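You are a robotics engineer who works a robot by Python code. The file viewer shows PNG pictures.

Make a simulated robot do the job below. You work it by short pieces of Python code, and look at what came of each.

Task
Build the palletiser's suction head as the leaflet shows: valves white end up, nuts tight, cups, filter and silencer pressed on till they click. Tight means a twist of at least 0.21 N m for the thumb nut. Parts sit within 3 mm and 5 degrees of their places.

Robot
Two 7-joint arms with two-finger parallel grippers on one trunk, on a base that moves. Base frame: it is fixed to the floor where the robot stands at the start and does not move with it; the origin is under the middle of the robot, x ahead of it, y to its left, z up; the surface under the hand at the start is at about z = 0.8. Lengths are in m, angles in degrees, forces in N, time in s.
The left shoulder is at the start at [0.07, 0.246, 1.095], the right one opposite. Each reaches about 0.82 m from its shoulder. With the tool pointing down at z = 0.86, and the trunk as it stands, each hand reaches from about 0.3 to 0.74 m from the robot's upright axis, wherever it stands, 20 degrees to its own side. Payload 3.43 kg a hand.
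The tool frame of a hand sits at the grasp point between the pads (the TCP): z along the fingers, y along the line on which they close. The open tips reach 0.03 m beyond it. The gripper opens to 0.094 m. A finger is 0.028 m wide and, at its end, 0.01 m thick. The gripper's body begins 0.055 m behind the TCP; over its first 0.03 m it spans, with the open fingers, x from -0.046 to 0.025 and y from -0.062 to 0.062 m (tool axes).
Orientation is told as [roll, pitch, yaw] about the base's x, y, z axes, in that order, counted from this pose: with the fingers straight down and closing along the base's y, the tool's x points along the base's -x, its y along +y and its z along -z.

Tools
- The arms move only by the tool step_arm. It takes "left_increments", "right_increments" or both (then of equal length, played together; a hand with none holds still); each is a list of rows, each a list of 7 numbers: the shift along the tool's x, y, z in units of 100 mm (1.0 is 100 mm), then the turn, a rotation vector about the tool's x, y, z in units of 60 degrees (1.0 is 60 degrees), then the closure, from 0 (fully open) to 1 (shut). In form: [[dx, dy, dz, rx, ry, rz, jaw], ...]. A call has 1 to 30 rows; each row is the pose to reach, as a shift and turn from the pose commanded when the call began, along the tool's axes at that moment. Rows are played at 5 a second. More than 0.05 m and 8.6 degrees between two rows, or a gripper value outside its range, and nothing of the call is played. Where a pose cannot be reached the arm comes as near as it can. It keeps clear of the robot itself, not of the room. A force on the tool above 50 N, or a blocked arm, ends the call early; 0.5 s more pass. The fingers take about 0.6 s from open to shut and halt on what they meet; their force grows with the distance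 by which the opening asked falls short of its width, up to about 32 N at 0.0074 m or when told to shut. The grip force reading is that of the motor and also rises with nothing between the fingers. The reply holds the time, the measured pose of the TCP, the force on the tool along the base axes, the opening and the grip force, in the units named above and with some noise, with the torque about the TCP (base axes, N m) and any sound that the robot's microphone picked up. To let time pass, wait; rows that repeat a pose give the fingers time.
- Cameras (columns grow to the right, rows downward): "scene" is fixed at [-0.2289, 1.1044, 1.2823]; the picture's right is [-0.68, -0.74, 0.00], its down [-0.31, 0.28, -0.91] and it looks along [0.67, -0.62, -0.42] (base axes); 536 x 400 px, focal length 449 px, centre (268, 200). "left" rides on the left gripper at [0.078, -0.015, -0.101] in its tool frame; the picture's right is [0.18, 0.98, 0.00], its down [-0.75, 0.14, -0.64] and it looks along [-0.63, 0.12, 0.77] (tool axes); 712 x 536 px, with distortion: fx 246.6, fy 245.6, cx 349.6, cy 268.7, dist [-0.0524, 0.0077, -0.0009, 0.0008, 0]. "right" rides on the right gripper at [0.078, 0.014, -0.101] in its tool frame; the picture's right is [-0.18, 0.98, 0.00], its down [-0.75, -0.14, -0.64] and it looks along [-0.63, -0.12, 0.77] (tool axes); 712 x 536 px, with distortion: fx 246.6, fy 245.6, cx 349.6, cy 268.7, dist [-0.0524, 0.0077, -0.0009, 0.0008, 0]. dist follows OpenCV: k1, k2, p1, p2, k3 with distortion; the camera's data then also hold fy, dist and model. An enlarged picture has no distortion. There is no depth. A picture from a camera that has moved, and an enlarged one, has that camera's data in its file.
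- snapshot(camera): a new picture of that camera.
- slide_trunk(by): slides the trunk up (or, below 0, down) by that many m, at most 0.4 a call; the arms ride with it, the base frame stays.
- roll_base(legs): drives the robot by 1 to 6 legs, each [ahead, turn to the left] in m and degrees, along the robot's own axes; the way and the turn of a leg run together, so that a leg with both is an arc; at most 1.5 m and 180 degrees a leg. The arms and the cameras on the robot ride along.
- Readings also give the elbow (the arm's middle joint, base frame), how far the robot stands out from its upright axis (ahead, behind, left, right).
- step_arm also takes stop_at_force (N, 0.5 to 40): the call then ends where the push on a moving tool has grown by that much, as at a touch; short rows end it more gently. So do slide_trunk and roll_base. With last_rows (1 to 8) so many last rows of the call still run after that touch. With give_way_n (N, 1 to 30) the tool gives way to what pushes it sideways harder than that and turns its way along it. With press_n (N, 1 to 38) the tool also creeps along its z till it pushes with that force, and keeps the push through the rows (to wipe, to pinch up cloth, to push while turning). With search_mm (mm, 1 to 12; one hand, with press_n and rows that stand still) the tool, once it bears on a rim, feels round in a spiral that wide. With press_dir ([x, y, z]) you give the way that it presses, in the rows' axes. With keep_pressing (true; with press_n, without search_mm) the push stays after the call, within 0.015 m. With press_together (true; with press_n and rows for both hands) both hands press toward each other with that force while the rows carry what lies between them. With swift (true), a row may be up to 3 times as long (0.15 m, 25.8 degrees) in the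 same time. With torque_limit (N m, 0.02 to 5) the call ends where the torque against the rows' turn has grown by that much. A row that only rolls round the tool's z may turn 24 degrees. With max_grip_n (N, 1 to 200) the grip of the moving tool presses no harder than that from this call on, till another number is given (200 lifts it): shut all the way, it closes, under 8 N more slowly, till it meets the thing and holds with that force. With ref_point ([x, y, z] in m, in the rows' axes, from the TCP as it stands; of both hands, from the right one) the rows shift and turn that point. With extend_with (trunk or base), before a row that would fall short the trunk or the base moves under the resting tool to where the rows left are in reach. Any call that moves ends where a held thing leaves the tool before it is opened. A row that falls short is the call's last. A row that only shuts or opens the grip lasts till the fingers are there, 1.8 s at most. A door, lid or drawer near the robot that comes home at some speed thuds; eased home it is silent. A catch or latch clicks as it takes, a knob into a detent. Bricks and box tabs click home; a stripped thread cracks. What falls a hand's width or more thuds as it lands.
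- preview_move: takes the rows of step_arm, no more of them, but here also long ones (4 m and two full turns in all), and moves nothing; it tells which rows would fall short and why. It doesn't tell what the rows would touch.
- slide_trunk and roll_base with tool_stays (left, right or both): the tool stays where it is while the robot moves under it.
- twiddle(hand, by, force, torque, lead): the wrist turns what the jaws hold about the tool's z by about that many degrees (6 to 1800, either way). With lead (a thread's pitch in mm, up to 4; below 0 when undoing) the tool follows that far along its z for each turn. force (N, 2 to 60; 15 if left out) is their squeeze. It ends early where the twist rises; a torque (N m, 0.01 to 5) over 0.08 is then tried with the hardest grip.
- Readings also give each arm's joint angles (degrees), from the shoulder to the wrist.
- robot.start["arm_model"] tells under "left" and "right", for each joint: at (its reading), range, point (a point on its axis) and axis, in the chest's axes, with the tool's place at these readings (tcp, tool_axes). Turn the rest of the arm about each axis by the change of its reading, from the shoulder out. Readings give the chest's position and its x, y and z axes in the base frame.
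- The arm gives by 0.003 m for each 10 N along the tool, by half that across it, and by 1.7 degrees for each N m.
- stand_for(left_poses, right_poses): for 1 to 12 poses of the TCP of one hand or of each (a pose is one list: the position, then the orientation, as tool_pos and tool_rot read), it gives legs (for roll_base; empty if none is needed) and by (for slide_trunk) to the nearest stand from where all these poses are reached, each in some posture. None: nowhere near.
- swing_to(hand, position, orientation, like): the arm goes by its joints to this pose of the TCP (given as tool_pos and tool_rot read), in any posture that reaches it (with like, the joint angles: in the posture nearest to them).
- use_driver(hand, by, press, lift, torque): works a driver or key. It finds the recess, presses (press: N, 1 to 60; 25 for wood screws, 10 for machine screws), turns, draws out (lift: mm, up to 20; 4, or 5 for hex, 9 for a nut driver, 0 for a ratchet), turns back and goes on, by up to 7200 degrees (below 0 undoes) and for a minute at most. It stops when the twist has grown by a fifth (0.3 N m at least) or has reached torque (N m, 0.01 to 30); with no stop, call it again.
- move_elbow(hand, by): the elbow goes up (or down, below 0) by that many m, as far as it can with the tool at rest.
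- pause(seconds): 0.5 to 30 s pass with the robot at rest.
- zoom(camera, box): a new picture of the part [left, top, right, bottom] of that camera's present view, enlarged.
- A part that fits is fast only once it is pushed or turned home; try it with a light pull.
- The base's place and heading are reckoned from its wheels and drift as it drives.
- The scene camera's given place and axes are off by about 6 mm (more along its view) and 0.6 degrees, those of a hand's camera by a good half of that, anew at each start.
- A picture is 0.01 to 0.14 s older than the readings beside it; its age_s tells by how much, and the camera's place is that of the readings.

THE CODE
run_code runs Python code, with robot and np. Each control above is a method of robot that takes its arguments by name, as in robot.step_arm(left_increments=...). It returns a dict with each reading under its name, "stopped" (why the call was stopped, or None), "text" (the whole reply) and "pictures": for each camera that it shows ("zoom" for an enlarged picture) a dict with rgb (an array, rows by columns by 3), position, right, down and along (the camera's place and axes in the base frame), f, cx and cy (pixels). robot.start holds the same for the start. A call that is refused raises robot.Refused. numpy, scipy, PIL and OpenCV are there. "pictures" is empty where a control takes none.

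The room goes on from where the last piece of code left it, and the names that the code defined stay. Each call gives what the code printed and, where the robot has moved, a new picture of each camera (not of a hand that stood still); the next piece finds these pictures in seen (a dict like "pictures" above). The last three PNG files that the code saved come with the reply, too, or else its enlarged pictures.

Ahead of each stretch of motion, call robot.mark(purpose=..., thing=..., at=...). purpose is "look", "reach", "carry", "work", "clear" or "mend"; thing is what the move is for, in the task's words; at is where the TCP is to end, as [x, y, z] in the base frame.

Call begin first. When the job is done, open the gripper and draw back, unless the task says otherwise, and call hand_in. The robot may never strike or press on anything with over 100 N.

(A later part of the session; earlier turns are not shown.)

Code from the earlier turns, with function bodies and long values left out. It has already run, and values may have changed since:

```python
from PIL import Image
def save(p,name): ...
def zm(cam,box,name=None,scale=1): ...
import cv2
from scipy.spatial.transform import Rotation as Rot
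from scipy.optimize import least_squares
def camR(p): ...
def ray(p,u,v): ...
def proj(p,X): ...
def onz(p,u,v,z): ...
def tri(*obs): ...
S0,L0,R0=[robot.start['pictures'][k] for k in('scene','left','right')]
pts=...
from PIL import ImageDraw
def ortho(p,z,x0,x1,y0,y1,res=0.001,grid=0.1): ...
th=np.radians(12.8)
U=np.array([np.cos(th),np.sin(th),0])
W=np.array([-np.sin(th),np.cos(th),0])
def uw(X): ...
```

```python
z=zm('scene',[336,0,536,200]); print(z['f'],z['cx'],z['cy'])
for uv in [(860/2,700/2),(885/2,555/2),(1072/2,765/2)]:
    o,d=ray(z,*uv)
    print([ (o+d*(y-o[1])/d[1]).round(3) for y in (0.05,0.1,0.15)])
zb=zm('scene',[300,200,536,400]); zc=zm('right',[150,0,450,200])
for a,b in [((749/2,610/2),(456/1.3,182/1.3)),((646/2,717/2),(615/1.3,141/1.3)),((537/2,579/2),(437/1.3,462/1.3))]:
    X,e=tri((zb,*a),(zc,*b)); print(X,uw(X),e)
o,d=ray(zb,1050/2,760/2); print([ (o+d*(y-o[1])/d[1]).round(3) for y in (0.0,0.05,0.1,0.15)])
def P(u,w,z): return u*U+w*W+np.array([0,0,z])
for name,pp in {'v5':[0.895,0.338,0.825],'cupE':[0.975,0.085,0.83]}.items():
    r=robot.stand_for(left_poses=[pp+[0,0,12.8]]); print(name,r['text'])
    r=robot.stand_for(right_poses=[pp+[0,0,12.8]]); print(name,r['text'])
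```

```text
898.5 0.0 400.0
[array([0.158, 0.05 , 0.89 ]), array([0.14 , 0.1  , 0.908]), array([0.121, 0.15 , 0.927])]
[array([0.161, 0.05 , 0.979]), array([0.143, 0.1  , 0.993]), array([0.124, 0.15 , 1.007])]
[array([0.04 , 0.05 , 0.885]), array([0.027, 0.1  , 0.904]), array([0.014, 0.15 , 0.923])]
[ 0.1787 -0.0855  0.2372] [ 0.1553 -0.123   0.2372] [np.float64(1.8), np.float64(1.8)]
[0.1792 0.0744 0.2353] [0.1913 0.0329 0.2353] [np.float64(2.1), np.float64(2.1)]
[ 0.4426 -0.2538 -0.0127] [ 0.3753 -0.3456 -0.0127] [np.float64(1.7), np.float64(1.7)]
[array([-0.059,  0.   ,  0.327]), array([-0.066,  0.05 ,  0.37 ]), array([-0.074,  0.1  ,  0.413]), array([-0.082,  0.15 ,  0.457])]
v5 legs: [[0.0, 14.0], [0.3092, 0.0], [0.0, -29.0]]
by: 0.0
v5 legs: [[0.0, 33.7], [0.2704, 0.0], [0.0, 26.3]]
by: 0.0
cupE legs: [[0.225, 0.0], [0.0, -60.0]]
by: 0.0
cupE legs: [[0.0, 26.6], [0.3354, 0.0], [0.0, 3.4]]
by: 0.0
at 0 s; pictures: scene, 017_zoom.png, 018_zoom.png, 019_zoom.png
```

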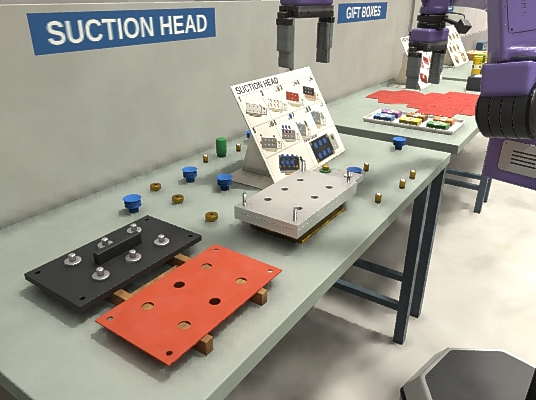

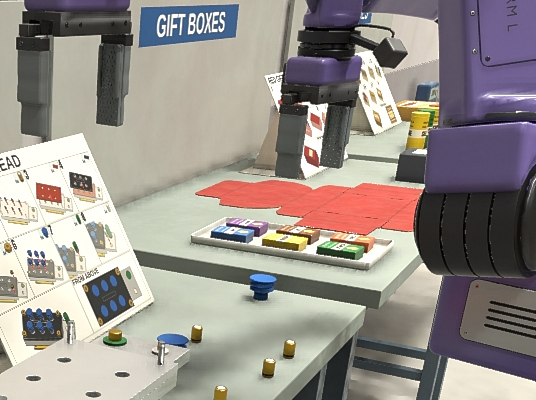

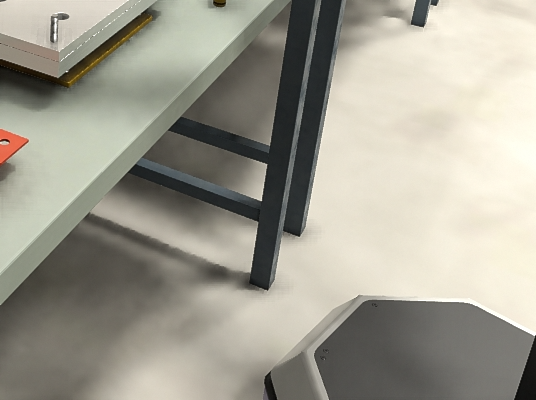

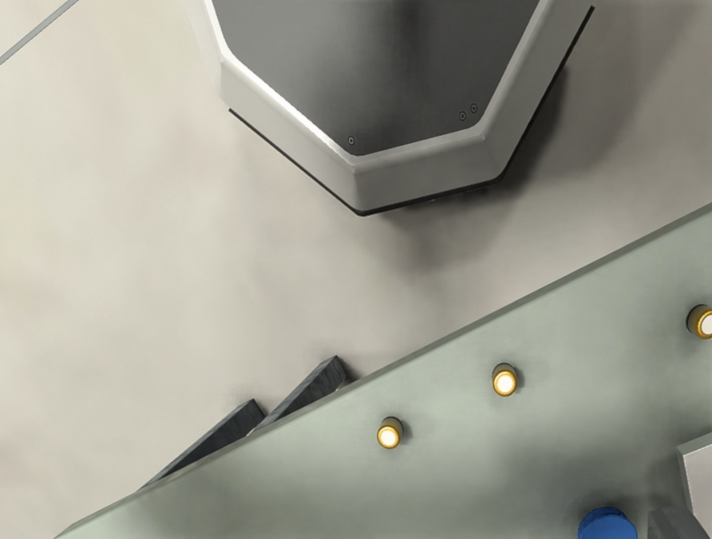

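```python
import time
from scipy.ndimage import map_coordinates,gaussian_filter
SZ={'scene':(536,400),'left':(712,536),'right':(712,536)}
def zoom_at(cam,base,X,k=6):
    w,h=SZ[cam]; u,v=proj(base,X); bw,bh=w/k,h/k
    l=int(round(min(max(u-bw/2,0),w-bw))); t=int(round(min(max(v-bh/2,0),h-bh)))
    return robot.zoom(camera=cam,box=[l,t,min(w,l+int(bw)),min(h,t+int(bh))])['pictures']['zoom']
def patch(p,C,half,res=0.0001):
    n=int(half/res); a=np.arange(-n,n+1)*res
    A,B=np.meshgrid(-a,-a,indexing='ij'); Pp=np.stack([C[0]+A.ravel(),C[1]+B.ravel(),np.full(A.size,C[2])],1)
    uv=(proj(p,Pp)-OFF).astype(np.float32)
    return cv2.remap(p['rgb'],uv[:,0].reshape(A.shape),uv[:,1].reshape(A.shape),cv2.INTER_CUBIC)
OFF=0.5
t=time.time()
ims=[]
for cam,b in(('scene',S0),('left',L0),('right',R0)):
    row=[]
    for X in ([0.353,0.193,0.815],[0.405,0.327,0.86],[0.385,0.27,0.87]):
        z=zoom_at(cam,b,X); row.append(cv2.resize(z['rgb'],(536,400)))
    ims.append(np.hstack(row))
print(time.time()-t,{k:v for k,v in z.items() if k!='rgb'})
Image.fromarray(np.vstack(ims)).save('a.png')
r=robot.preview_move(left_increments=[[-1,0,2,0,0,0,0]]); print(r)
```

```text
3.178539514541626 {'position': array([0.2779, 0.0618, 1.205 ]), 'right': array([0.1847, 0.9828, 0.0008]), 'down': array([ 0.7543, -0.1423,  0.6408]), 'along': array([ 0.6299, -0.1178, -0.7677]), 'f': 1338.2, 'cx': -653.2, 'cy': 1006.8, 'age_s': 0.036}
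{'stopped': None, 'text': 'every row is in reach', 'every row is in reach': '', 'pictures': {}}
at 0 s; pictures: scene, a.png
```

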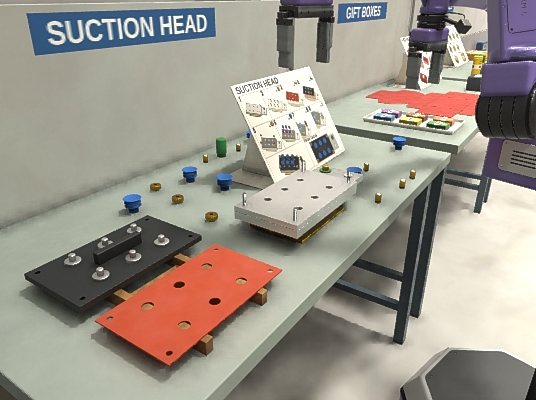

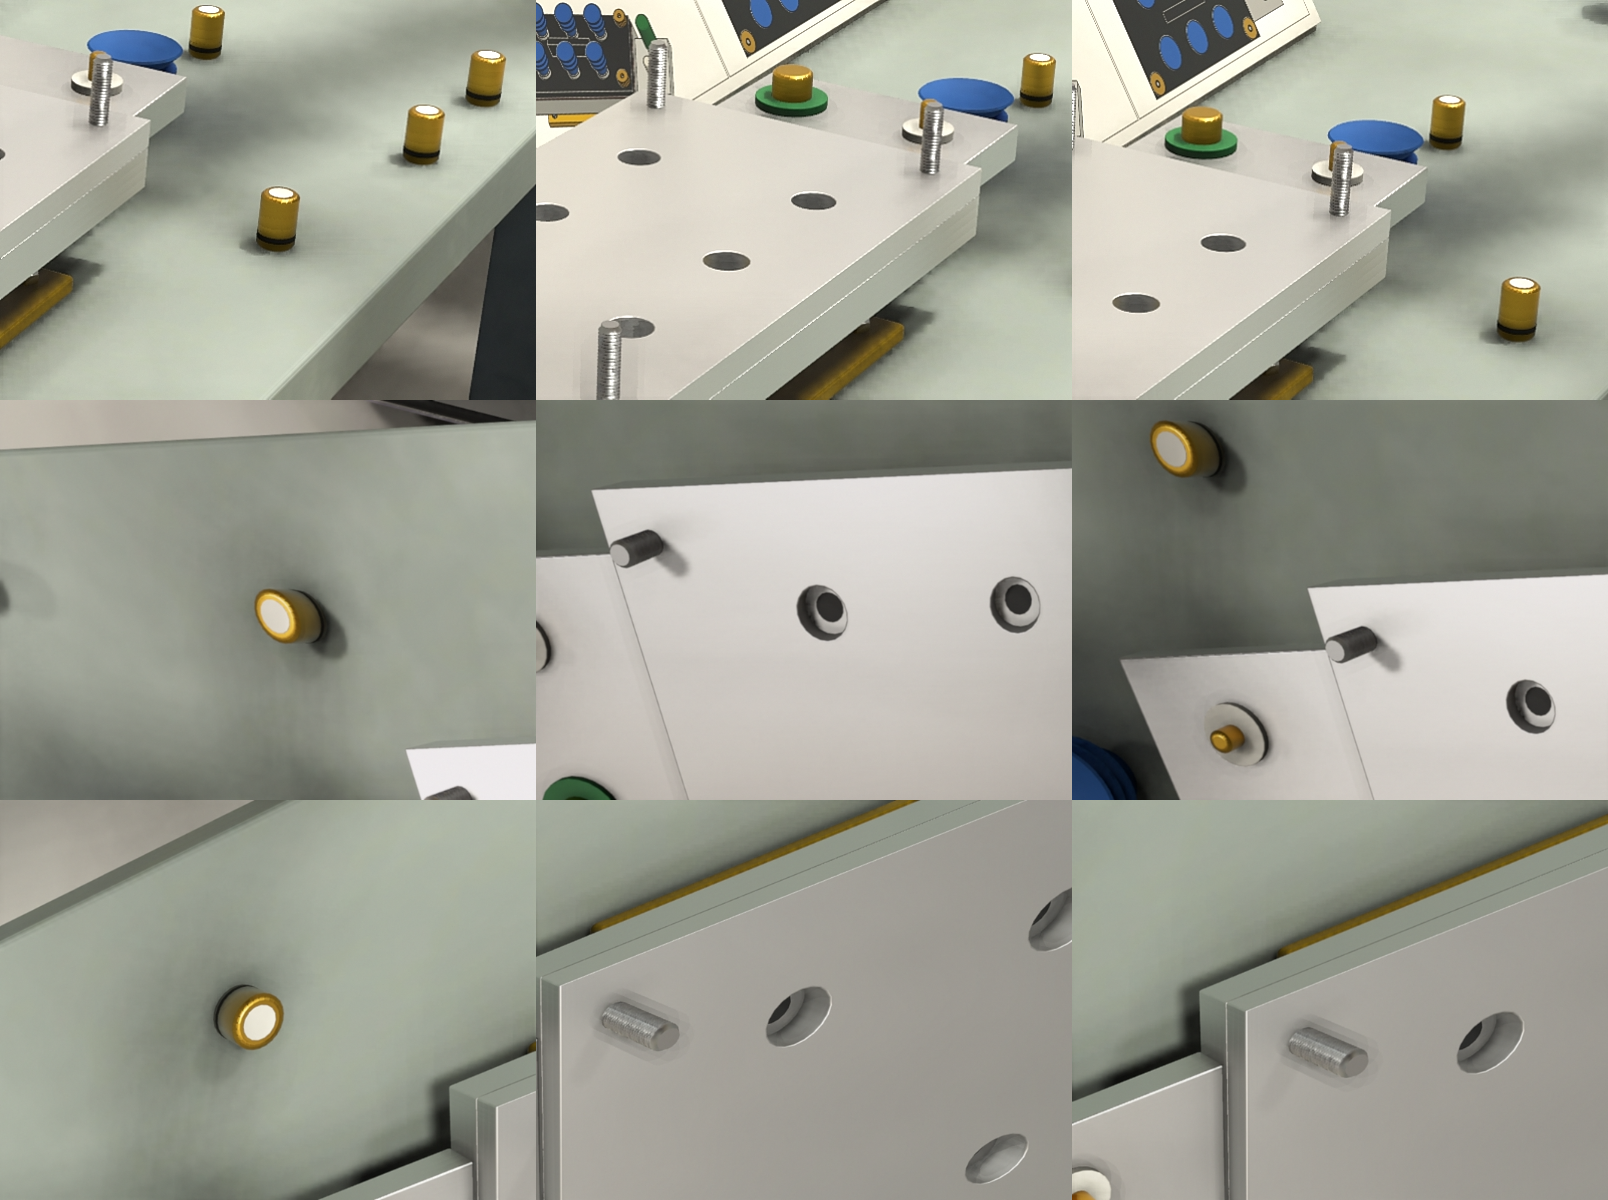

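```python
from scipy.signal import fftconvolve
def circ(p,C,r,search=0.008,res=None,rtol=0.12,sign=0,chan=None):
    """fit circle of radius ~r on plane z=C[2]; returns centre, radius, inlier fraction, debug image"""
    C=np.array(C,float); res=res or max(r/60,0.00008); half=r*1.35+search
    im=patch(p,C,half,res); n=im.shape[0]//2
    f=im.astype(float)
    if chan is not None: f=(f@np.array(chan,float))[...,None]
    f=np.stack([gaussian_filter(f[...,i],1.5) for i in range(f.shape[2])],2)
    gy,gx=np.gradient(f,axis=(0,1))
    Jxx=(gx*gx).sum(2);Jyy=(gy*gy).sum(2);Jxy=(gx*gy).sum(2);m=np.sqrt(Jxx+Jyy)+1e-6
    wgt=m/(m+2.0)
    c2=(Jxx-Jyy)/m**2*wgt; s2=2*Jxy/m**2*wgt
    best=(-1e9,)
    for rr in r/res*np.linspace(1-rtol,1+rtol,9 if rtol>0.03 else 1 if rtol==0 else 3):
        k=int(rr+4); yy,xx=np.mgrid[-k:k+1,-k:k+1]; d=np.hypot(xx,yy); ring=np.exp(-(d-rr)**2/2/1.2**2); ring/=ring.sum(); a=np.arctan2(yy,xx)
        sc=fftconvolve(c2,ring*np.cos(2*a),'same')+fftconvolve(s2,ring*np.sin(2*a),'same')
        if sign:
            sc=sc+1.5*sign*(fftconvolve(gx.sum(2)/m*wgt,ring*np.cos(a),'same')+fftconvolve(gy.sum(2)/m*wgt,ring*np.sin(a),'same'))
        Y,X=np.mgrid[:sc.shape[0],:sc.shape[1]]; sc[np.hypot(X-n,Y-n)>search/res]=-9
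        i=np.unravel_index(sc.argmax(),sc.shape)
        if sc[i]>best[0]: best=(sc[i],i[1],i[0],rr)
    _,cx,cy,rr=best; q=np.array([cx,cy,rr],float); ang=np.linspace(0,2*np.pi,90,endpoint=False)
    for wd in (4,3):
        t=np.arange(-wd,wd+.01,0.25); xs=q[0]+np.outer(np.cos(ang),q[2]+t); ys=q[1]+np.outer(np.sin(ang),q[2]+t)
        g=np.sqrt(sum((map_coordinates(gx[...,i],[ys,xs],order=1)*np.cos(ang)[:,None]+map_coordinates(gy[...,i],[ys,xs],order=1)*np.sin(ang)[:,None])**2 for i in range(f.shape[2])))
        j=g.argmax(1); ok=(j>0)&(j<len(t)-1)&(g.max(1)>0.8); ex=xs[np.arange(90),j][ok]; ey=ys[np.arange(90),j][ok]
        if ok.sum()<10: break
        q=least_squares(lambda q:np.hypot(ex-q[0],ey-q[1])-q[2],q,loss='cauchy',f_scale=0.7).x
    inl=(np.abs(np.hypot(ex-q[0],ey-q[1])-q[2])<1.5).sum()/90
    dbg=im.copy()
    for a in ang[::3]: cv2.circle(dbg,(int(round(q[0]+q[2]*np.cos(a))),int(round(q[1]+q[2]*np.sin(a)))),1,(255,0,255),-1)
    return np.array([C[0]-(q[1]-n)*res,C[1]-(q[0]-n)*res,C[2]]),q[2]*res,inl,dbg
def sheet(items,name,size=150,cols=10):
    rows=(len(items)+cols-1)//cols; S=Image.new('RGB',(min(cols,len(items))*size,rows*size))
    for i,(lab,im) in enumerate(items):
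        t=Image.fromarray(im).resize((size,size),Image.LANCZOS); ImageDraw.Draw(t).text((2,2),lab,fill=(255,255,0),stroke_width=1,stroke_fill=(0,0,0)); S.paste(t,((i%cols)*size,(i//cols)*size))
    S.save(name)
FE={ 'v1':([0.353,0.193,0.817],0.0045,1),'v2':([0.3626,0.0647,0.817],0.0045,1),'v3':([0.381,-0.018,0.817],0.0045,1),'v4':([0.5085,0.0278,0.817],0.0045,1),
'hnr':([0.4048,0.327,0.86],0.0078,0),'hnm':([0.3897,0.3959,0.86],0.0078,0),'hnl':([0.3738,0.4642,0.86],0.0078,0),
'hfr':([0.4836,0.345,0.86],0.0078,0),'hfm':([0.4682,0.4128,0.86],0.0078,0),'hfl':([0.4529,0.4817,0.86],0.0078,0),
'cupA':([0.7235,0.675,0.83],0.02,0),'cupD':([0.4805,0.1235,0.83],0.02,0),'cupB':([0.793,0.463,0.83],0.02,0),'cupC':([0.68,0.428,0.83],0.02,0)}
items=[];OB0={}
for cam,b in(('scene',S0),('left',L0),('right',R0)):
    for k,(X,r,sg) in FE.items():
        z=zoom_at(cam,b,X); c,rr,inl,dbg=circ(z,X,r,search=0.02 if cam=='scene' else 0.014,sign=sg,rtol=0.15)
        OB0[cam,k]=(z,c,rr,inl); items.append((f'{cam} {k}\n{rr*2000:.1f} {inl:.2f}',dbg))
sheet(items,'a.png',size=170,cols=7)
```

```text
at 0 s; pictures: a.png
```

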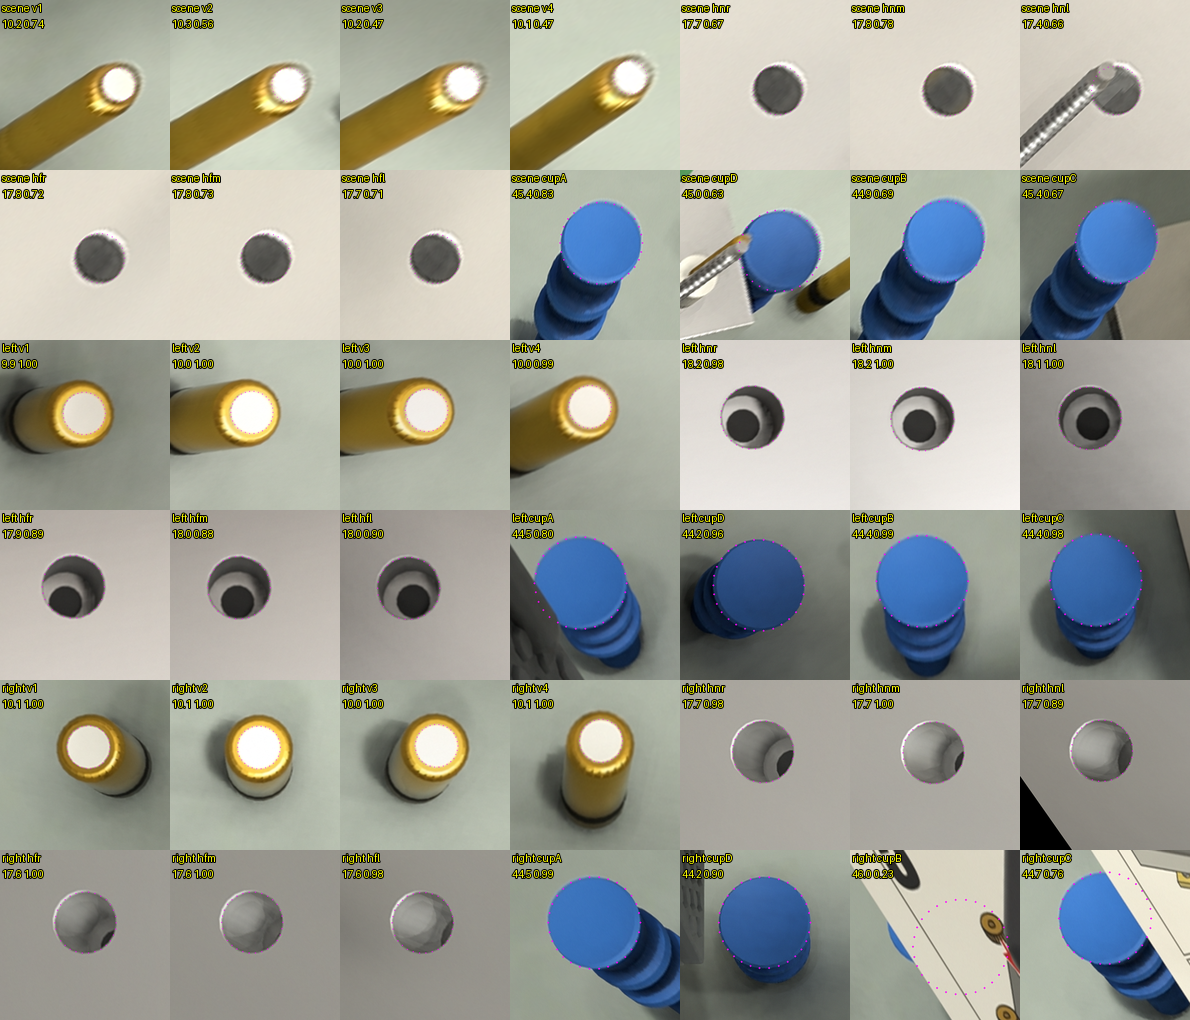

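```python
print(R0['position'],R0['along'],[ (OB0['right',k][0]['position'],OB0['right',k][0]['along']) for k in ('v1','v2','v3')])
print(L0['position'],L0['along'],[ (OB0['left',k][0]['position'],OB0['left',k][0]['along']) for k in ('v1','v2','v3')])
for i in range(3):
    s=robot.snapshot(camera='left'); print(s.keys() if i==0 else '',s['pictures']['left']['position'],s['pictures']['left']['along'])
print(s['text'])
```

```text
[0.2779 0.0618 1.205 ] [ 0.6299 -0.1178 -0.7677] [(array([0.2779, 0.0618, 1.205 ]), array([ 0.6299, -0.1178, -0.7677])), (array([0.2779, 0.0618, 1.205 ]), array([ 0.6299, -0.1178, -0.7677])), (array([0.2779, 0.0618, 1.205 ]), array([ 0.6299, -0.1178, -0.7677]))]
[0.3125 0.4309 1.2904] [ 0.6307  0.1174 -0.7671] [(array([0.3125, 0.4309, 1.2904]), array([ 0.6307,  0.1174, -0.7671])), (array([0.3125, 0.4309, 1.2904]), array([ 0.6307,  0.1174, -0.7671])), (array([0.3125, 0.4309, 1.2904]), array([ 0.6307,  0.1174, -0.7671]))]
dict_keys(['stopped', 'text', 'taken', 'pictures']) [0.3125 0.4309 1.2904] [ 0.6307  0.1174 -0.7671]
 [0.3125 0.4309 1.2904] [ 0.6307  0.1174 -0.7671]
 [0.3125 0.4309 1.2904] [ 0.6307  0.1174 -0.7671]
taken
at 0 s; pictures: none, as the robot has not moved
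```

```python
OBS=[]  # cam, epoch, pos, R, xy, feature, sigma(rad), view id
EPOCH=0
def nR(p):
    u_,_,vt=np.linalg.svd(camR(p)); return u_@vt
def addobs(cam,p,X,name,sig=None,view=None):
    R=nR(p); c=R@(np.array(X)-p['position'])
    OBS.append(dict(cam=cam,ep=0 if cam=='scene' else EPOCH,pos=np.array(p['position'],float),R=R,d=c/np.linalg.norm(c),f=name,sig=sig or 0.00015/np.linalg.norm(c)+0.0002))
CE={c:np.zeros(6) for c in SZ}; EP={0:np.zeros(3)}; PT={}
def Rz(a): return Rot.from_euler('z',a).as_matrix()
def truepose(cam,ep,pos,R,ce=None,epv=None):
    ce=CE[cam] if ce is None else ce; e=(EP[ep] if epv is None else epv) if cam!='scene' else np.zeros(3)
    p2=pos+R.T@ce[:3]; R2=Rot.from_rotvec(ce[3:]).as_matrix()@R
    Q=Rz(e[2]); return Q@(p2-PIV)+PIV+np.array([e[0],e[1],0]),R2@Q.T
PIV=np.array([0.43,0.40,0.])
def fix(cam,p,ep=None):
    q=dict(p); pos,R=truepose(cam,EPOCH if ep is None else ep,np.array(p['position'],float),nR(p)); q['position']=pos; q['right'],q['down'],q['along']=R; return q
def grp(n):
    if n[0]=='v' and len(n)==2: return 'valve'
    if n[0]=='h' and len(n)==3: return 'hole'
    if n.startswith('cup') and len(n)==4: return 'cup'
    if n.startswith('nut') and len(n)==4: return 'nut'
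    if n[0]=='s' and len(n)==3: return 'stud'
    if n[0]=='g' and len(n) in(3,4) : return 'gask'
    return n
GZ={}
def BA(verbose=True):
    names=sorted({o['f'] for o in OBS}); groups=sorted({grp(n) for n in names}); eps=sorted(e for e in EP if e>0)
    x0=np.concatenate([CE[c] for c in SZ]+[EP[e] for e in eps]+[PT[n][:2] for n in names]+[[np.mean([PT[n][2] for n in names if grp(n)==g]) for g in groups]])
    z0=x0[-len(groups):].copy()
    ci=np.array([list(SZ).index(o['cam']) for o in OBS]); ei=np.array([([0]+eps).index(o['ep']) for o in OBS]); ni=np.array([names.index(o['f']) for o in OBS]); gi=np.array([groups.index(grp(n)) for n in names])
    pos=np.array([o['pos'] for o in OBS]); R=np.array([o['R'] for o in OBS]); d=np.array([o['d'] for o in OBS]); sg=np.array([o['sig'] for o in OBS])
    def un(x):
        ce=x[:18].reshape(3,6); ep=np.vstack([np.zeros(3),x[18:18+3*len(eps)].reshape(-1,3)]); k=18+3*len(eps)
        xy=x[k:k+2*len(names)].reshape(-1,2); z=x[k+2*len(names):]; return ce,ep,np.c_[xy,z[gi]],z
    def err(x):
        ce,ep,X,z=un(x); e=ep[ei]; Y=X[ni]-PIV-np.c_[e[:,:2],np.zeros(len(e))]; c,s=np.cos(e[:,2]),np.sin(e[:,2])
        Y=np.c_[c*Y[:,0]+s*Y[:,1],-s*Y[:,0]+c*Y[:,1],Y[:,2]]+PIV
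        v=np.einsum('nij,nj->ni',R,Y-pos)-ce[ci,:3]; v=Rot.from_rotvec(ce[ci,3:]).apply(v); L=np.linalg.norm(v,axis=1)
        return v/L[:,None]-d,L
    pri=np.array([[.005,.005,.008]+[.007]*3,[.002]*3+[.004]*3,[.002]*3+[.004]*3])
    def res(x):
        ce,ep,X,z=un(x); r=err(x)[0]/sg[:,None]; n=np.linalg.norm(r,axis=1,keepdims=True); r=r/(1+(n/2.5)**2)**0.25
        return np.concatenate([r.ravel(),(ce/pri).ravel(),(ep[1:]/[.03,.03,.05]).ravel(),(z-z0)/0.05])
    s=least_squares(res,x0,x_scale=0.001); ce,ep,X,z=un(s.x)
    for i,c in enumerate(SZ): CE[c]=ce[i]
    for i,e in enumerate(eps): EP[e]=ep[i+1]
    for i,n in enumerate(names): PT[n]=X[i]
    for i,g in enumerate(groups): GZ[g]=z[i]
    sd=np.sqrt(np.diag(np.linalg.inv(s.jac.T@s.jac))); e,L=err(s.x); mm=np.linalg.norm(e,axis=1)*L*1000
    for o,m in zip(OBS,mm): o['mm']=m
    if verbose:
        for i,c in enumerate(SZ): print(c,(ce[i,:3]*1000).round(2),np.degrees(ce[i,3:]).round(2),'sd',(sd[6*i:6*i+3]*1000).round(1),np.degrees(sd[6*i+3:6*i+6]).round(2),'rms mm',np.sqrt(np.mean(mm[ci==i]**2)).round(2))
        for e_ in eps: print('epoch',e_,(EP[e_][:2]*1000).round(1),np.degrees(EP[e_][2]).round(2))
        print({g:(round(z[i],4),round(sd[-len(groups)+i]*1000,1)) for i,g in enumerate(groups)})
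        print('worst',[(OBS[i]['cam'],OBS[i]['f'],round(mm[i],2)) for i in np.argsort(-mm)[:5]])
for (cam,k),(z,c,rr,inl) in OB0.items():
    if inl>0.45: addobs(cam,z,c,k); PT[k]=np.array(FE[k][0])
BA()
for k in PT: print(k,PT[k],uw(PT[k]))
```

```text
scene [-6.75 -0.25  3.55] [0.01 0.03 0.17] sd [2.8 2.6 5. ] [0.08 0.13 0.07] rms mm 0.1
left [-0.53 -0.25  0.05] [0.07 0.13 0.15] sd [1.6 1.5 1.4] [0.11 0.12 0.11] rms mm 0.06
right [-0.25 -0.46 -0.7 ] [ 0.12 -0.25  0.09] sd [1.8 1.5 1.5] [0.11 0.1  0.11] rms mm 0.06
{'cup': (np.float64(0.8319), np.float64(2.6)), 'hole': (np.float64(0.8608), np.float64(2.4)), 'valve': (np.float64(0.8198), np.float64(2.6))}
worst [('scene', 'cupD', np.float64(0.26)), ('scene', 'hnl', np.float64(0.15)), ('left', 'v1', np.float64(0.12)), ('right', 'cupC', np.float64(0.11)), ('left', 'hfr', np.float64(0.1))]
v1 [0.3564 0.1924 0.8198] [0.3902 0.1086 0.8198]
v2 [0.3664 0.0648 0.8198] [ 0.3716 -0.018   0.8198]
v3 [ 0.3853 -0.0191  0.8198] [ 0.3715 -0.104   0.8198]
v4 [0.5132 0.0282 0.8198] [ 0.5067 -0.0862  0.8198]
hnr [0.4077 0.3289 0.8608] [0.4704 0.2304 0.8608]
hnm [0.392  0.3977 0.8608] [0.4704 0.301  0.8608]
hnl [0.3763 0.4665 0.8608] [0.4703 0.3716 0.8608]
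hfr [0.4864 0.3467 0.8608] [0.5512 0.2303 0.8608]
hfm [0.4708 0.4156 0.8608] [0.5511 0.301  0.8608]
hfl [0.4552 0.4845 0.8608] [0.5512 0.3716 0.8608]
cupA [0.728  0.6791 0.8319] [0.8604 0.5009 0.8319]
cupD [0.4859 0.125  0.8319] [0.5015 0.0143 0.8319]
cupB [0.799  0.4674 0.8319] [0.8827 0.2787 0.8319]
cupC [0.6869 0.4306 0.8319] [0.7653 0.2677 0.8319]
at 0 s; pictures: none, as the robot has not moved
```

```python
def fz(cam,X,k=6,base=None):
    b=base or robot.snapshot(camera=cam)['pictures'][cam]
    z=zoom_at(cam,fix(cam,b),X,k); return z,fix(cam,z)
S0f,L0f,R0f=fix('scene',S0),fix('left',L0),fix('right',R0)
g={'gnl':((169.3,353.3),(646,76)),'gnr':((270,271),(488.5,77.5)),'gfr':((215.5,250),(468,163)),'gfl':((110,318.5),(598,161)),
'gnl2':((184,325),(602,95)),'gnm2':((214.5,301),(560,95.5)),'gnr2':((241,280.5),(517,96)),'gfl2':((147.5,305.5),(578,149)),'gfm2':((179,284.5),(539.5,149)),'gfr2':((206.5,266),(501,149)),
'pnl':((82.5,298),(582,199)),'pnr':((190.5,236),(460.5,197))}
for k,(s,l) in g.items():
    X,e=tri((S0f,*s),(L0f,*l)); print(k,X,uw(X),e); PT[k]=X
for k in ('pnl','pnr'): PT.pop(k)
items=[]
for cam,b in(('scene',S0),('left',L0)):
    for k in g:
        if k[0]!='g': continue
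        X=PT[k].copy(); X[2]=0.83; z,zf=fz(cam,X,base=b); c,rr,inl,dbg=circ(zf,X,0.01 if k[-1]=='2' else 0.005,search=0.014,rtol=0.15,chan=[1,-1,0])
        items.append((f'{cam} {k}\n{rr*2000:.1f} {inl:.2f}',dbg)); OB0[cam,k]=(z,zf,c,rr,inl)
sheet(items,'a.png',size=150,cols=10)
```

```text
gnl [0.2253 0.8817 0.8234] [0.4151 0.8098 0.8234] [np.float64(0.5), np.float64(0.5)]
gnr [0.281  0.6385 0.8239] [0.4155 0.5603 0.8239] [np.float64(0.2), np.float64(0.2)]
gfr [0.4068 0.6674 0.8237] [0.5446 0.5607 0.8237] [np.float64(0.4), np.float64(0.4)]
gfl [0.3516 0.91   0.8231] [0.5444 0.8095 0.8231] [np.float64(0.9), np.float64(0.9)]
gnl2 [0.2618 0.8335 0.8229] [0.4399 0.7548 0.8229] [np.float64(1.0), np.float64(1.0)]
gnm2 [0.2776 0.7648 0.8237] [0.4402 0.6843 0.8237] [np.float64(0.7), np.float64(0.7)]
gnr2 [0.2934 0.6961 0.8237] [0.4403 0.6138 0.8237] [np.float64(0.4), np.float64(0.4)]
gfl2 [0.3407 0.8526 0.8249] [0.5211 0.7559 0.8249] [np.float64(0.4), np.float64(0.4)]
gfm2 [0.3565 0.7832 0.824 ] [0.5212 0.6848 0.824 ] [np.float64(0.0), np.float64(0.0)]
gfr2 [0.3717 0.7142 0.8241] [0.5207 0.6141 0.8241] [np.float64(0.3), np.float64(0.3)]
pnl [0.4201 0.9251 0.8327] [0.6146 0.8091 0.8327] [np.float64(0.9), np.float64(0.9)]
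pnr [0.4699 0.6808 0.8328] [0.6091 0.5598 0.8328] [np.float64(2.5), np.float64(2.5)]
at 0 s; pictures: a.png
```

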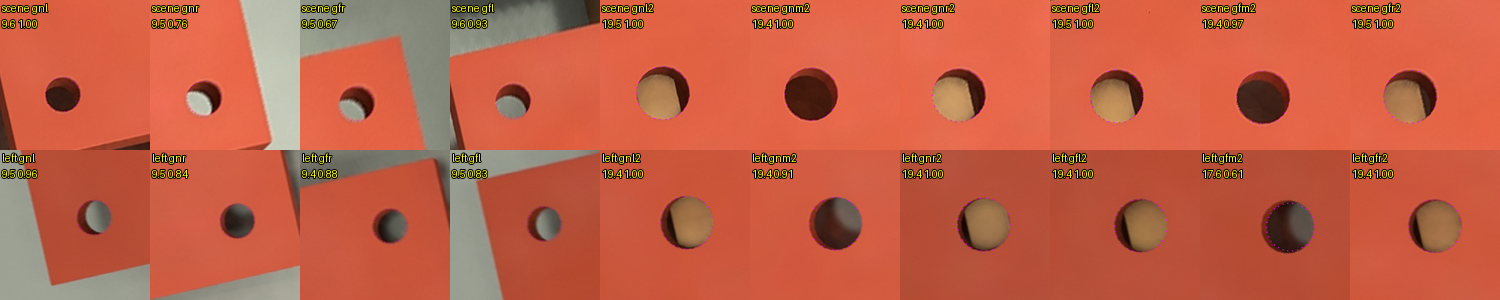

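```python
def addobs2(cam,z,zf,c,name,sig=None):
    o,d=ray(z,*proj(zf,c)); addobs(cam,z,o+d*np.linalg.norm(c-zf['position']),name,sig); PT.setdefault(name,np.array(c))
for (cam,k),v in OB0.items():
    if k[0]=='g' and v[4]>0.65: addobs2(cam,v[0],v[1],v[2],k)
BA()
def side(p,C,hw,z0,z1,res=0.0001,a=None,step=0.005):
    C=np.array(C,float)
    if a is None:
        d=C-p['position']; d[2]=0; d/=np.linalg.norm(d); a=np.array([d[1],-d[0],0])
    zs=np.arange(z1,z0,-res); ss=np.arange(-hw,hw,res); Z,S=np.meshgrid(zs,ss,indexing='ij')
    Pp=np.c_[C[0]+S.ravel()*a[0],C[1]+S.ravel()*a[1],Z.ravel()]; uv=(proj(p,Pp)-OFF).astype(np.float32)
    im=Image.fromarray(cv2.remap(p['rgb'],uv[:,0].reshape(Z.shape),uv[:,1].reshape(Z.shape),cv2.INTER_CUBIC)); d=ImageDraw.Draw(im,'RGBA')
    for z in np.arange(np.ceil(z0/step)*step,z1,step):
        r=(z1-z)/res; d.line([(0,r),(im.width,r)],fill=(255,0,0,90)); d.text((1,r-10),f'{z*1000:.0f}',fill=(255,0,0,255))
    for s in np.arange(-np.floor(hw/step)*step,hw,step):
        c=(s+hw)/res; d.line([(c,0),(c,im.height)],fill=(255,0,0,160 if abs(s)<1e-6 else 70))
    return im
def hcat(ims,name):
    S=Image.new('RGB',(sum(i.width+4 for i in ims),max(i.height for i in ims))); x=0
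    for i in ims: S.paste(i,(x,0)); x+=i.width+4
    S.save(name)
ims=[]
for X,hw in((PT['v1'],0.018),(PT['cupA'],0.03),([0.564,0.566,0.805],0.02),([0.91,0.268,0.82],0.035)):
    z,zf=fz('scene',X,base=S0); ims.append(side(zf,X,hw,0.785,0.865,0.00014))
hcat(ims,'a.png')
ims=[]
Bc=np.mean([PT[k] for k in PT if grp(k)=='hole'],0); print(Bc,uw(Bc)); Gc=np.mean([PT[k] for k in('gnl','gnr','gfl','gfr')],0); print(Gc,uw(Gc))
for k in PT:
    if k[0]=='g': print(k,uw(PT[k])-uw(Gc))
for X,hw in((Bc-0.0645*U+0.1245*W,0.025),(Bc-0.0645*U-0.1245*W,0.025),([0.507,0.227,0.86],0.025),([0.441,0.213,0.86],0.025)):
    z,zf=fz('scene',X,base=S0); ims.append(side(zf,X,hw,0.82,0.9,0.00014))
hcat(ims,'b.png')
ims=[]
for X in (Gc-0.075*U+0.135*W,Gc-0.075*U+0.07*W):
    z,zf=fz('scene',X,base=S0); ims.append(side(zf,X,0.045,0.785,0.84,0.00014,a=-W))
hcat(ims,'c.png')
```

```text
scene [-6.98 -0.43  4.02] [0.01 0.01 0.17] sd [2.8 2.5 4.9] [0.07 0.13 0.07] rms mm 0.08
left [-0.38 -0.51  0.16] [0.09 0.17 0.18] sd [1.6 1.5 1.4] [0.09 0.1  0.1 ] rms mm 0.05
right [-0.36 -0.21 -0.82] [ 0.12 -0.24  0.1 ] sd [1.8 1.5 1.5] [0.1  0.1  0.11] rms mm 0.06
{'cup': (np.float64(0.832), np.float64(2.6)), 'gask': (np.float64(0.8237), np.float64(2.6)), 'hole': (np.float64(0.8609), np.float64(2.4)), 'valve': (np.float64(0.8199), np.float64(2.6))}
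worst [('scene', 'cupD', np.float64(0.26)), ('scene', 'v3', np.float64(0.11)), ('right', 'cupC', np.float64(0.11)), ('left', 'v1', np.float64(0.11)), ('scene', 'cupA', np.float64(0.1))]
[0.4314 0.4065 0.8609] [0.5107 0.3008 0.8609]
[0.3171 0.7738 0.8237] [0.4807 0.6844 0.8237]
gnl [-0.0646  0.1252  0.    ]
gnr [-0.0646 -0.1252  0.    ]
gfr [ 0.0646 -0.1252  0.    ]
gfl [0.0647 0.1252 0.    ]
gnl2 [-0.0404  0.0706  0.    ]
gnm2 [-0.0404 -0.      0.    ]
gnr2 [-0.0404 -0.0707  0.    ]
gfl2 [0.0404 0.0707 0.    ]
gfm2 [ 0.0404 -0.0001  0.    ]
gfr2 [ 0.0403 -0.0707  0.    ]
at 0 s; pictures: a.png, b.png, c.png
```

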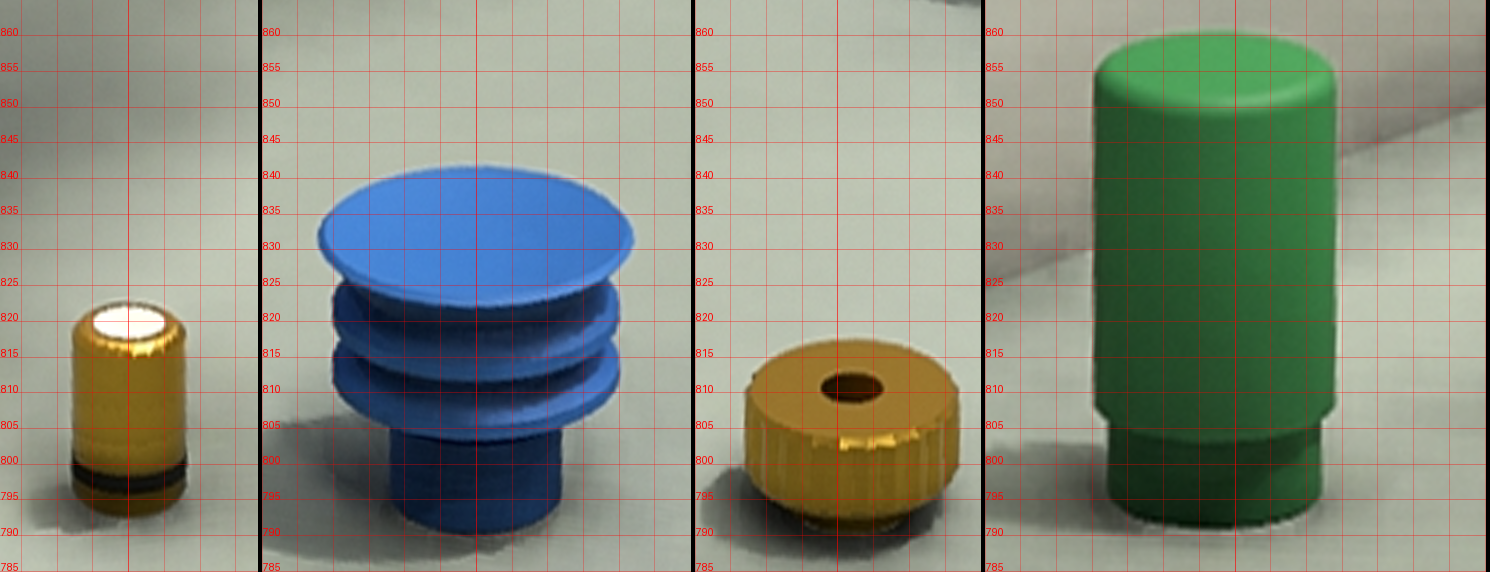

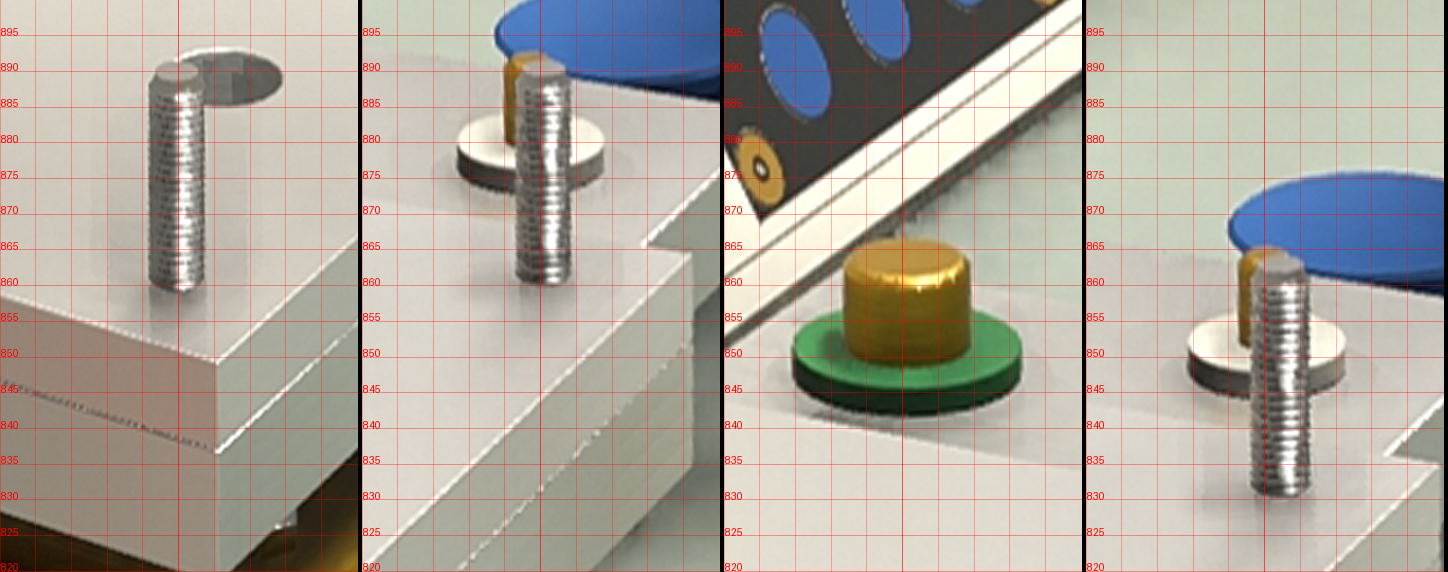

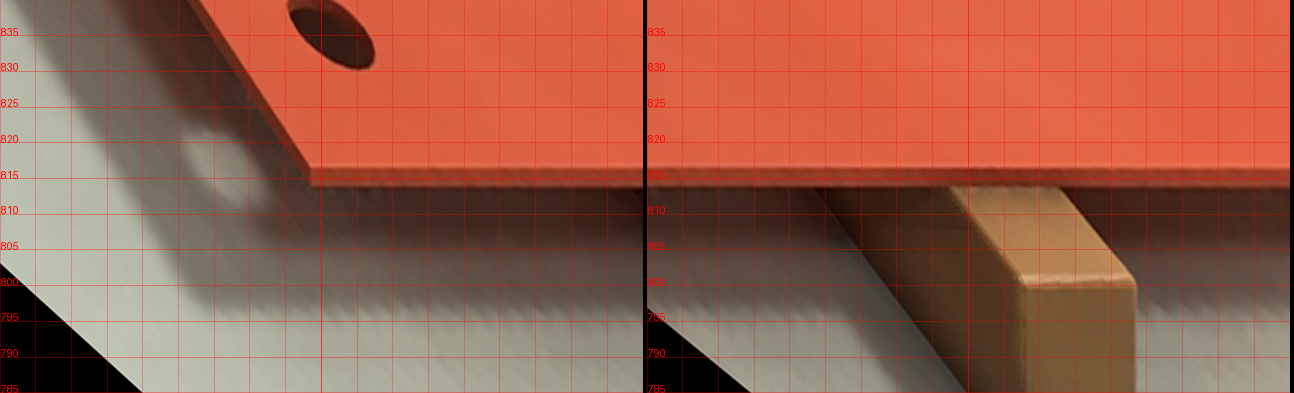

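```python
items=[]
for k,X,r in (('v5',[0.902,0.338,0.8199],0.005),('v6',[0.917,0.192,0.8199],0.005),('cupE',[0.985,0.085,0.832],0.0225),('cupF',[0.562,-0.232,0.832],0.0225),('filter',[0.91,0.268,0.856],0.015)):
    z,zf=fz('scene',X,base=S0); c,rr,inl,dbg=circ(zf,X,r,search=0.035,rtol=0.03,sign=1 if k[0]=='v' else 0); items.append((f'{k} {rr*2000:.1f} {inl:.2f}',dbg)); print(k,c,uw(c)); PT[k]=c
for k,X in (('nut1',[0.564,0.566,0.811]),('nut2',[0.704,0.569,0.811]),('nut3',[0.81,0.571,0.811])):
    for cam,b in(('scene',S0),('left',L0),('right',R0)):
        z,zf=fz(cam,X,base=b); c,rr,inl,dbg=circ(zf,X,0.0044,search=0.012,rtol=0.1,sign=-1); items.append((f'{k} {rr*2000:.1f} {inl:.2f}',dbg)); print(k,cam,c,uw(c)); OB0[cam,k]=(z,zf,c,rr,inl)
sheet(items,'a.png',size=200,cols=7)
def orthoT(p,z,u0,u1,w0,w1,res=0.001,grid=0.05):
    us=np.arange(u1,u0,-res); ws=np.arange(w1,w0,-res); A,B=np.meshgrid(us,ws,indexing='ij')
    Pp=A.reshape(-1,1)*U+B.reshape(-1,1)*W+[0,0,z]; uv=(proj(p,Pp)-OFF).astype(np.float32); c=(Pp-p['position'])@camR(p).T
    uv[(c[:,2]<0.01)|(np.hypot(c[:,0],c[:,1])/np.maximum(c[:,2],1e-6)>2.3)]=-10
    im=Image.fromarray(cv2.remap(p['rgb'],uv[:,0].reshape(A.shape),uv[:,1].reshape(A.shape),cv2.INTER_CUBIC)); d=ImageDraw.Draw(im,'RGBA')
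    for x in np.arange(np.ceil(u0/grid)*grid,u1,grid):
        r=(u1-x)/res; d.line([(0,r),(im.width,r)],fill=(255,255,0,110)); d.text((2,r),f'u{x:.3f}',fill=(255,0,0,255))
    for y in np.arange(np.ceil(w0/grid)*grid,w1,grid):
        c_=(w1-y)/res; d.line([(c_,0),(c_,im.height)],fill=(255,255,0,110)); d.text((c_,2),f'{y:.3f}',fill=(255,0,0,255))
    return im
z=fix('scene',zm('scene',[0,100,400,400])); orthoT(z,0.796,0.28,1.12,-0.45,0.95,0.0012).save('b.png')
z1=zm('scene',[262,0,352,70]); z2=zm('scene',[385,0,505,92]); Image.fromarray(np.hstack([z1['rgb'],z2['rgb']])).resize((1608,600),Image.LANCZOS).save('c.png')
```

```text
v5 [0.8986 0.3436 0.8199] [0.9524 0.136  0.8199]
v6 [0.9168 0.1952 0.8199] [ 0.9373 -0.0128  0.8199]
cupE [0.9673 0.0884 0.832 ] [ 0.9628 -0.1281  0.832 ]
cupF [ 0.5639 -0.2257  0.832 ] [ 0.4999 -0.345   0.832 ]
filter [0.9123 0.2704 0.856 ] [0.9495 0.0615 0.856 ]
nut1 scene [0.5625 0.5647 0.811 ] [0.6736 0.4261 0.811 ]
nut1 left [0.5618 0.5658 0.811 ] [0.6732 0.4272 0.811 ]
nut1 right [0.5618 0.5664 0.811 ] [0.6733 0.4278 0.811 ]
nut2 scene [0.7025 0.5692 0.811 ] [0.8112 0.3994 0.811 ]
nut2 left [0.702  0.5701 0.811 ] [0.8109 0.4005 0.811 ]
nut2 right [0.7019 0.5708 0.811 ] [0.8109 0.4011 0.811 ]
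nut3 scene [0.8104 0.5709 0.811 ] [0.9167 0.3772 0.811 ]
nut3 left [0.8097 0.5721 0.811 ] [0.9164 0.3785 0.811 ]
nut3 right [0.8096 0.5726 0.811 ] [0.9163 0.379  0.811 ]
at 0 s; pictures: a.png, b.png, c.png
```

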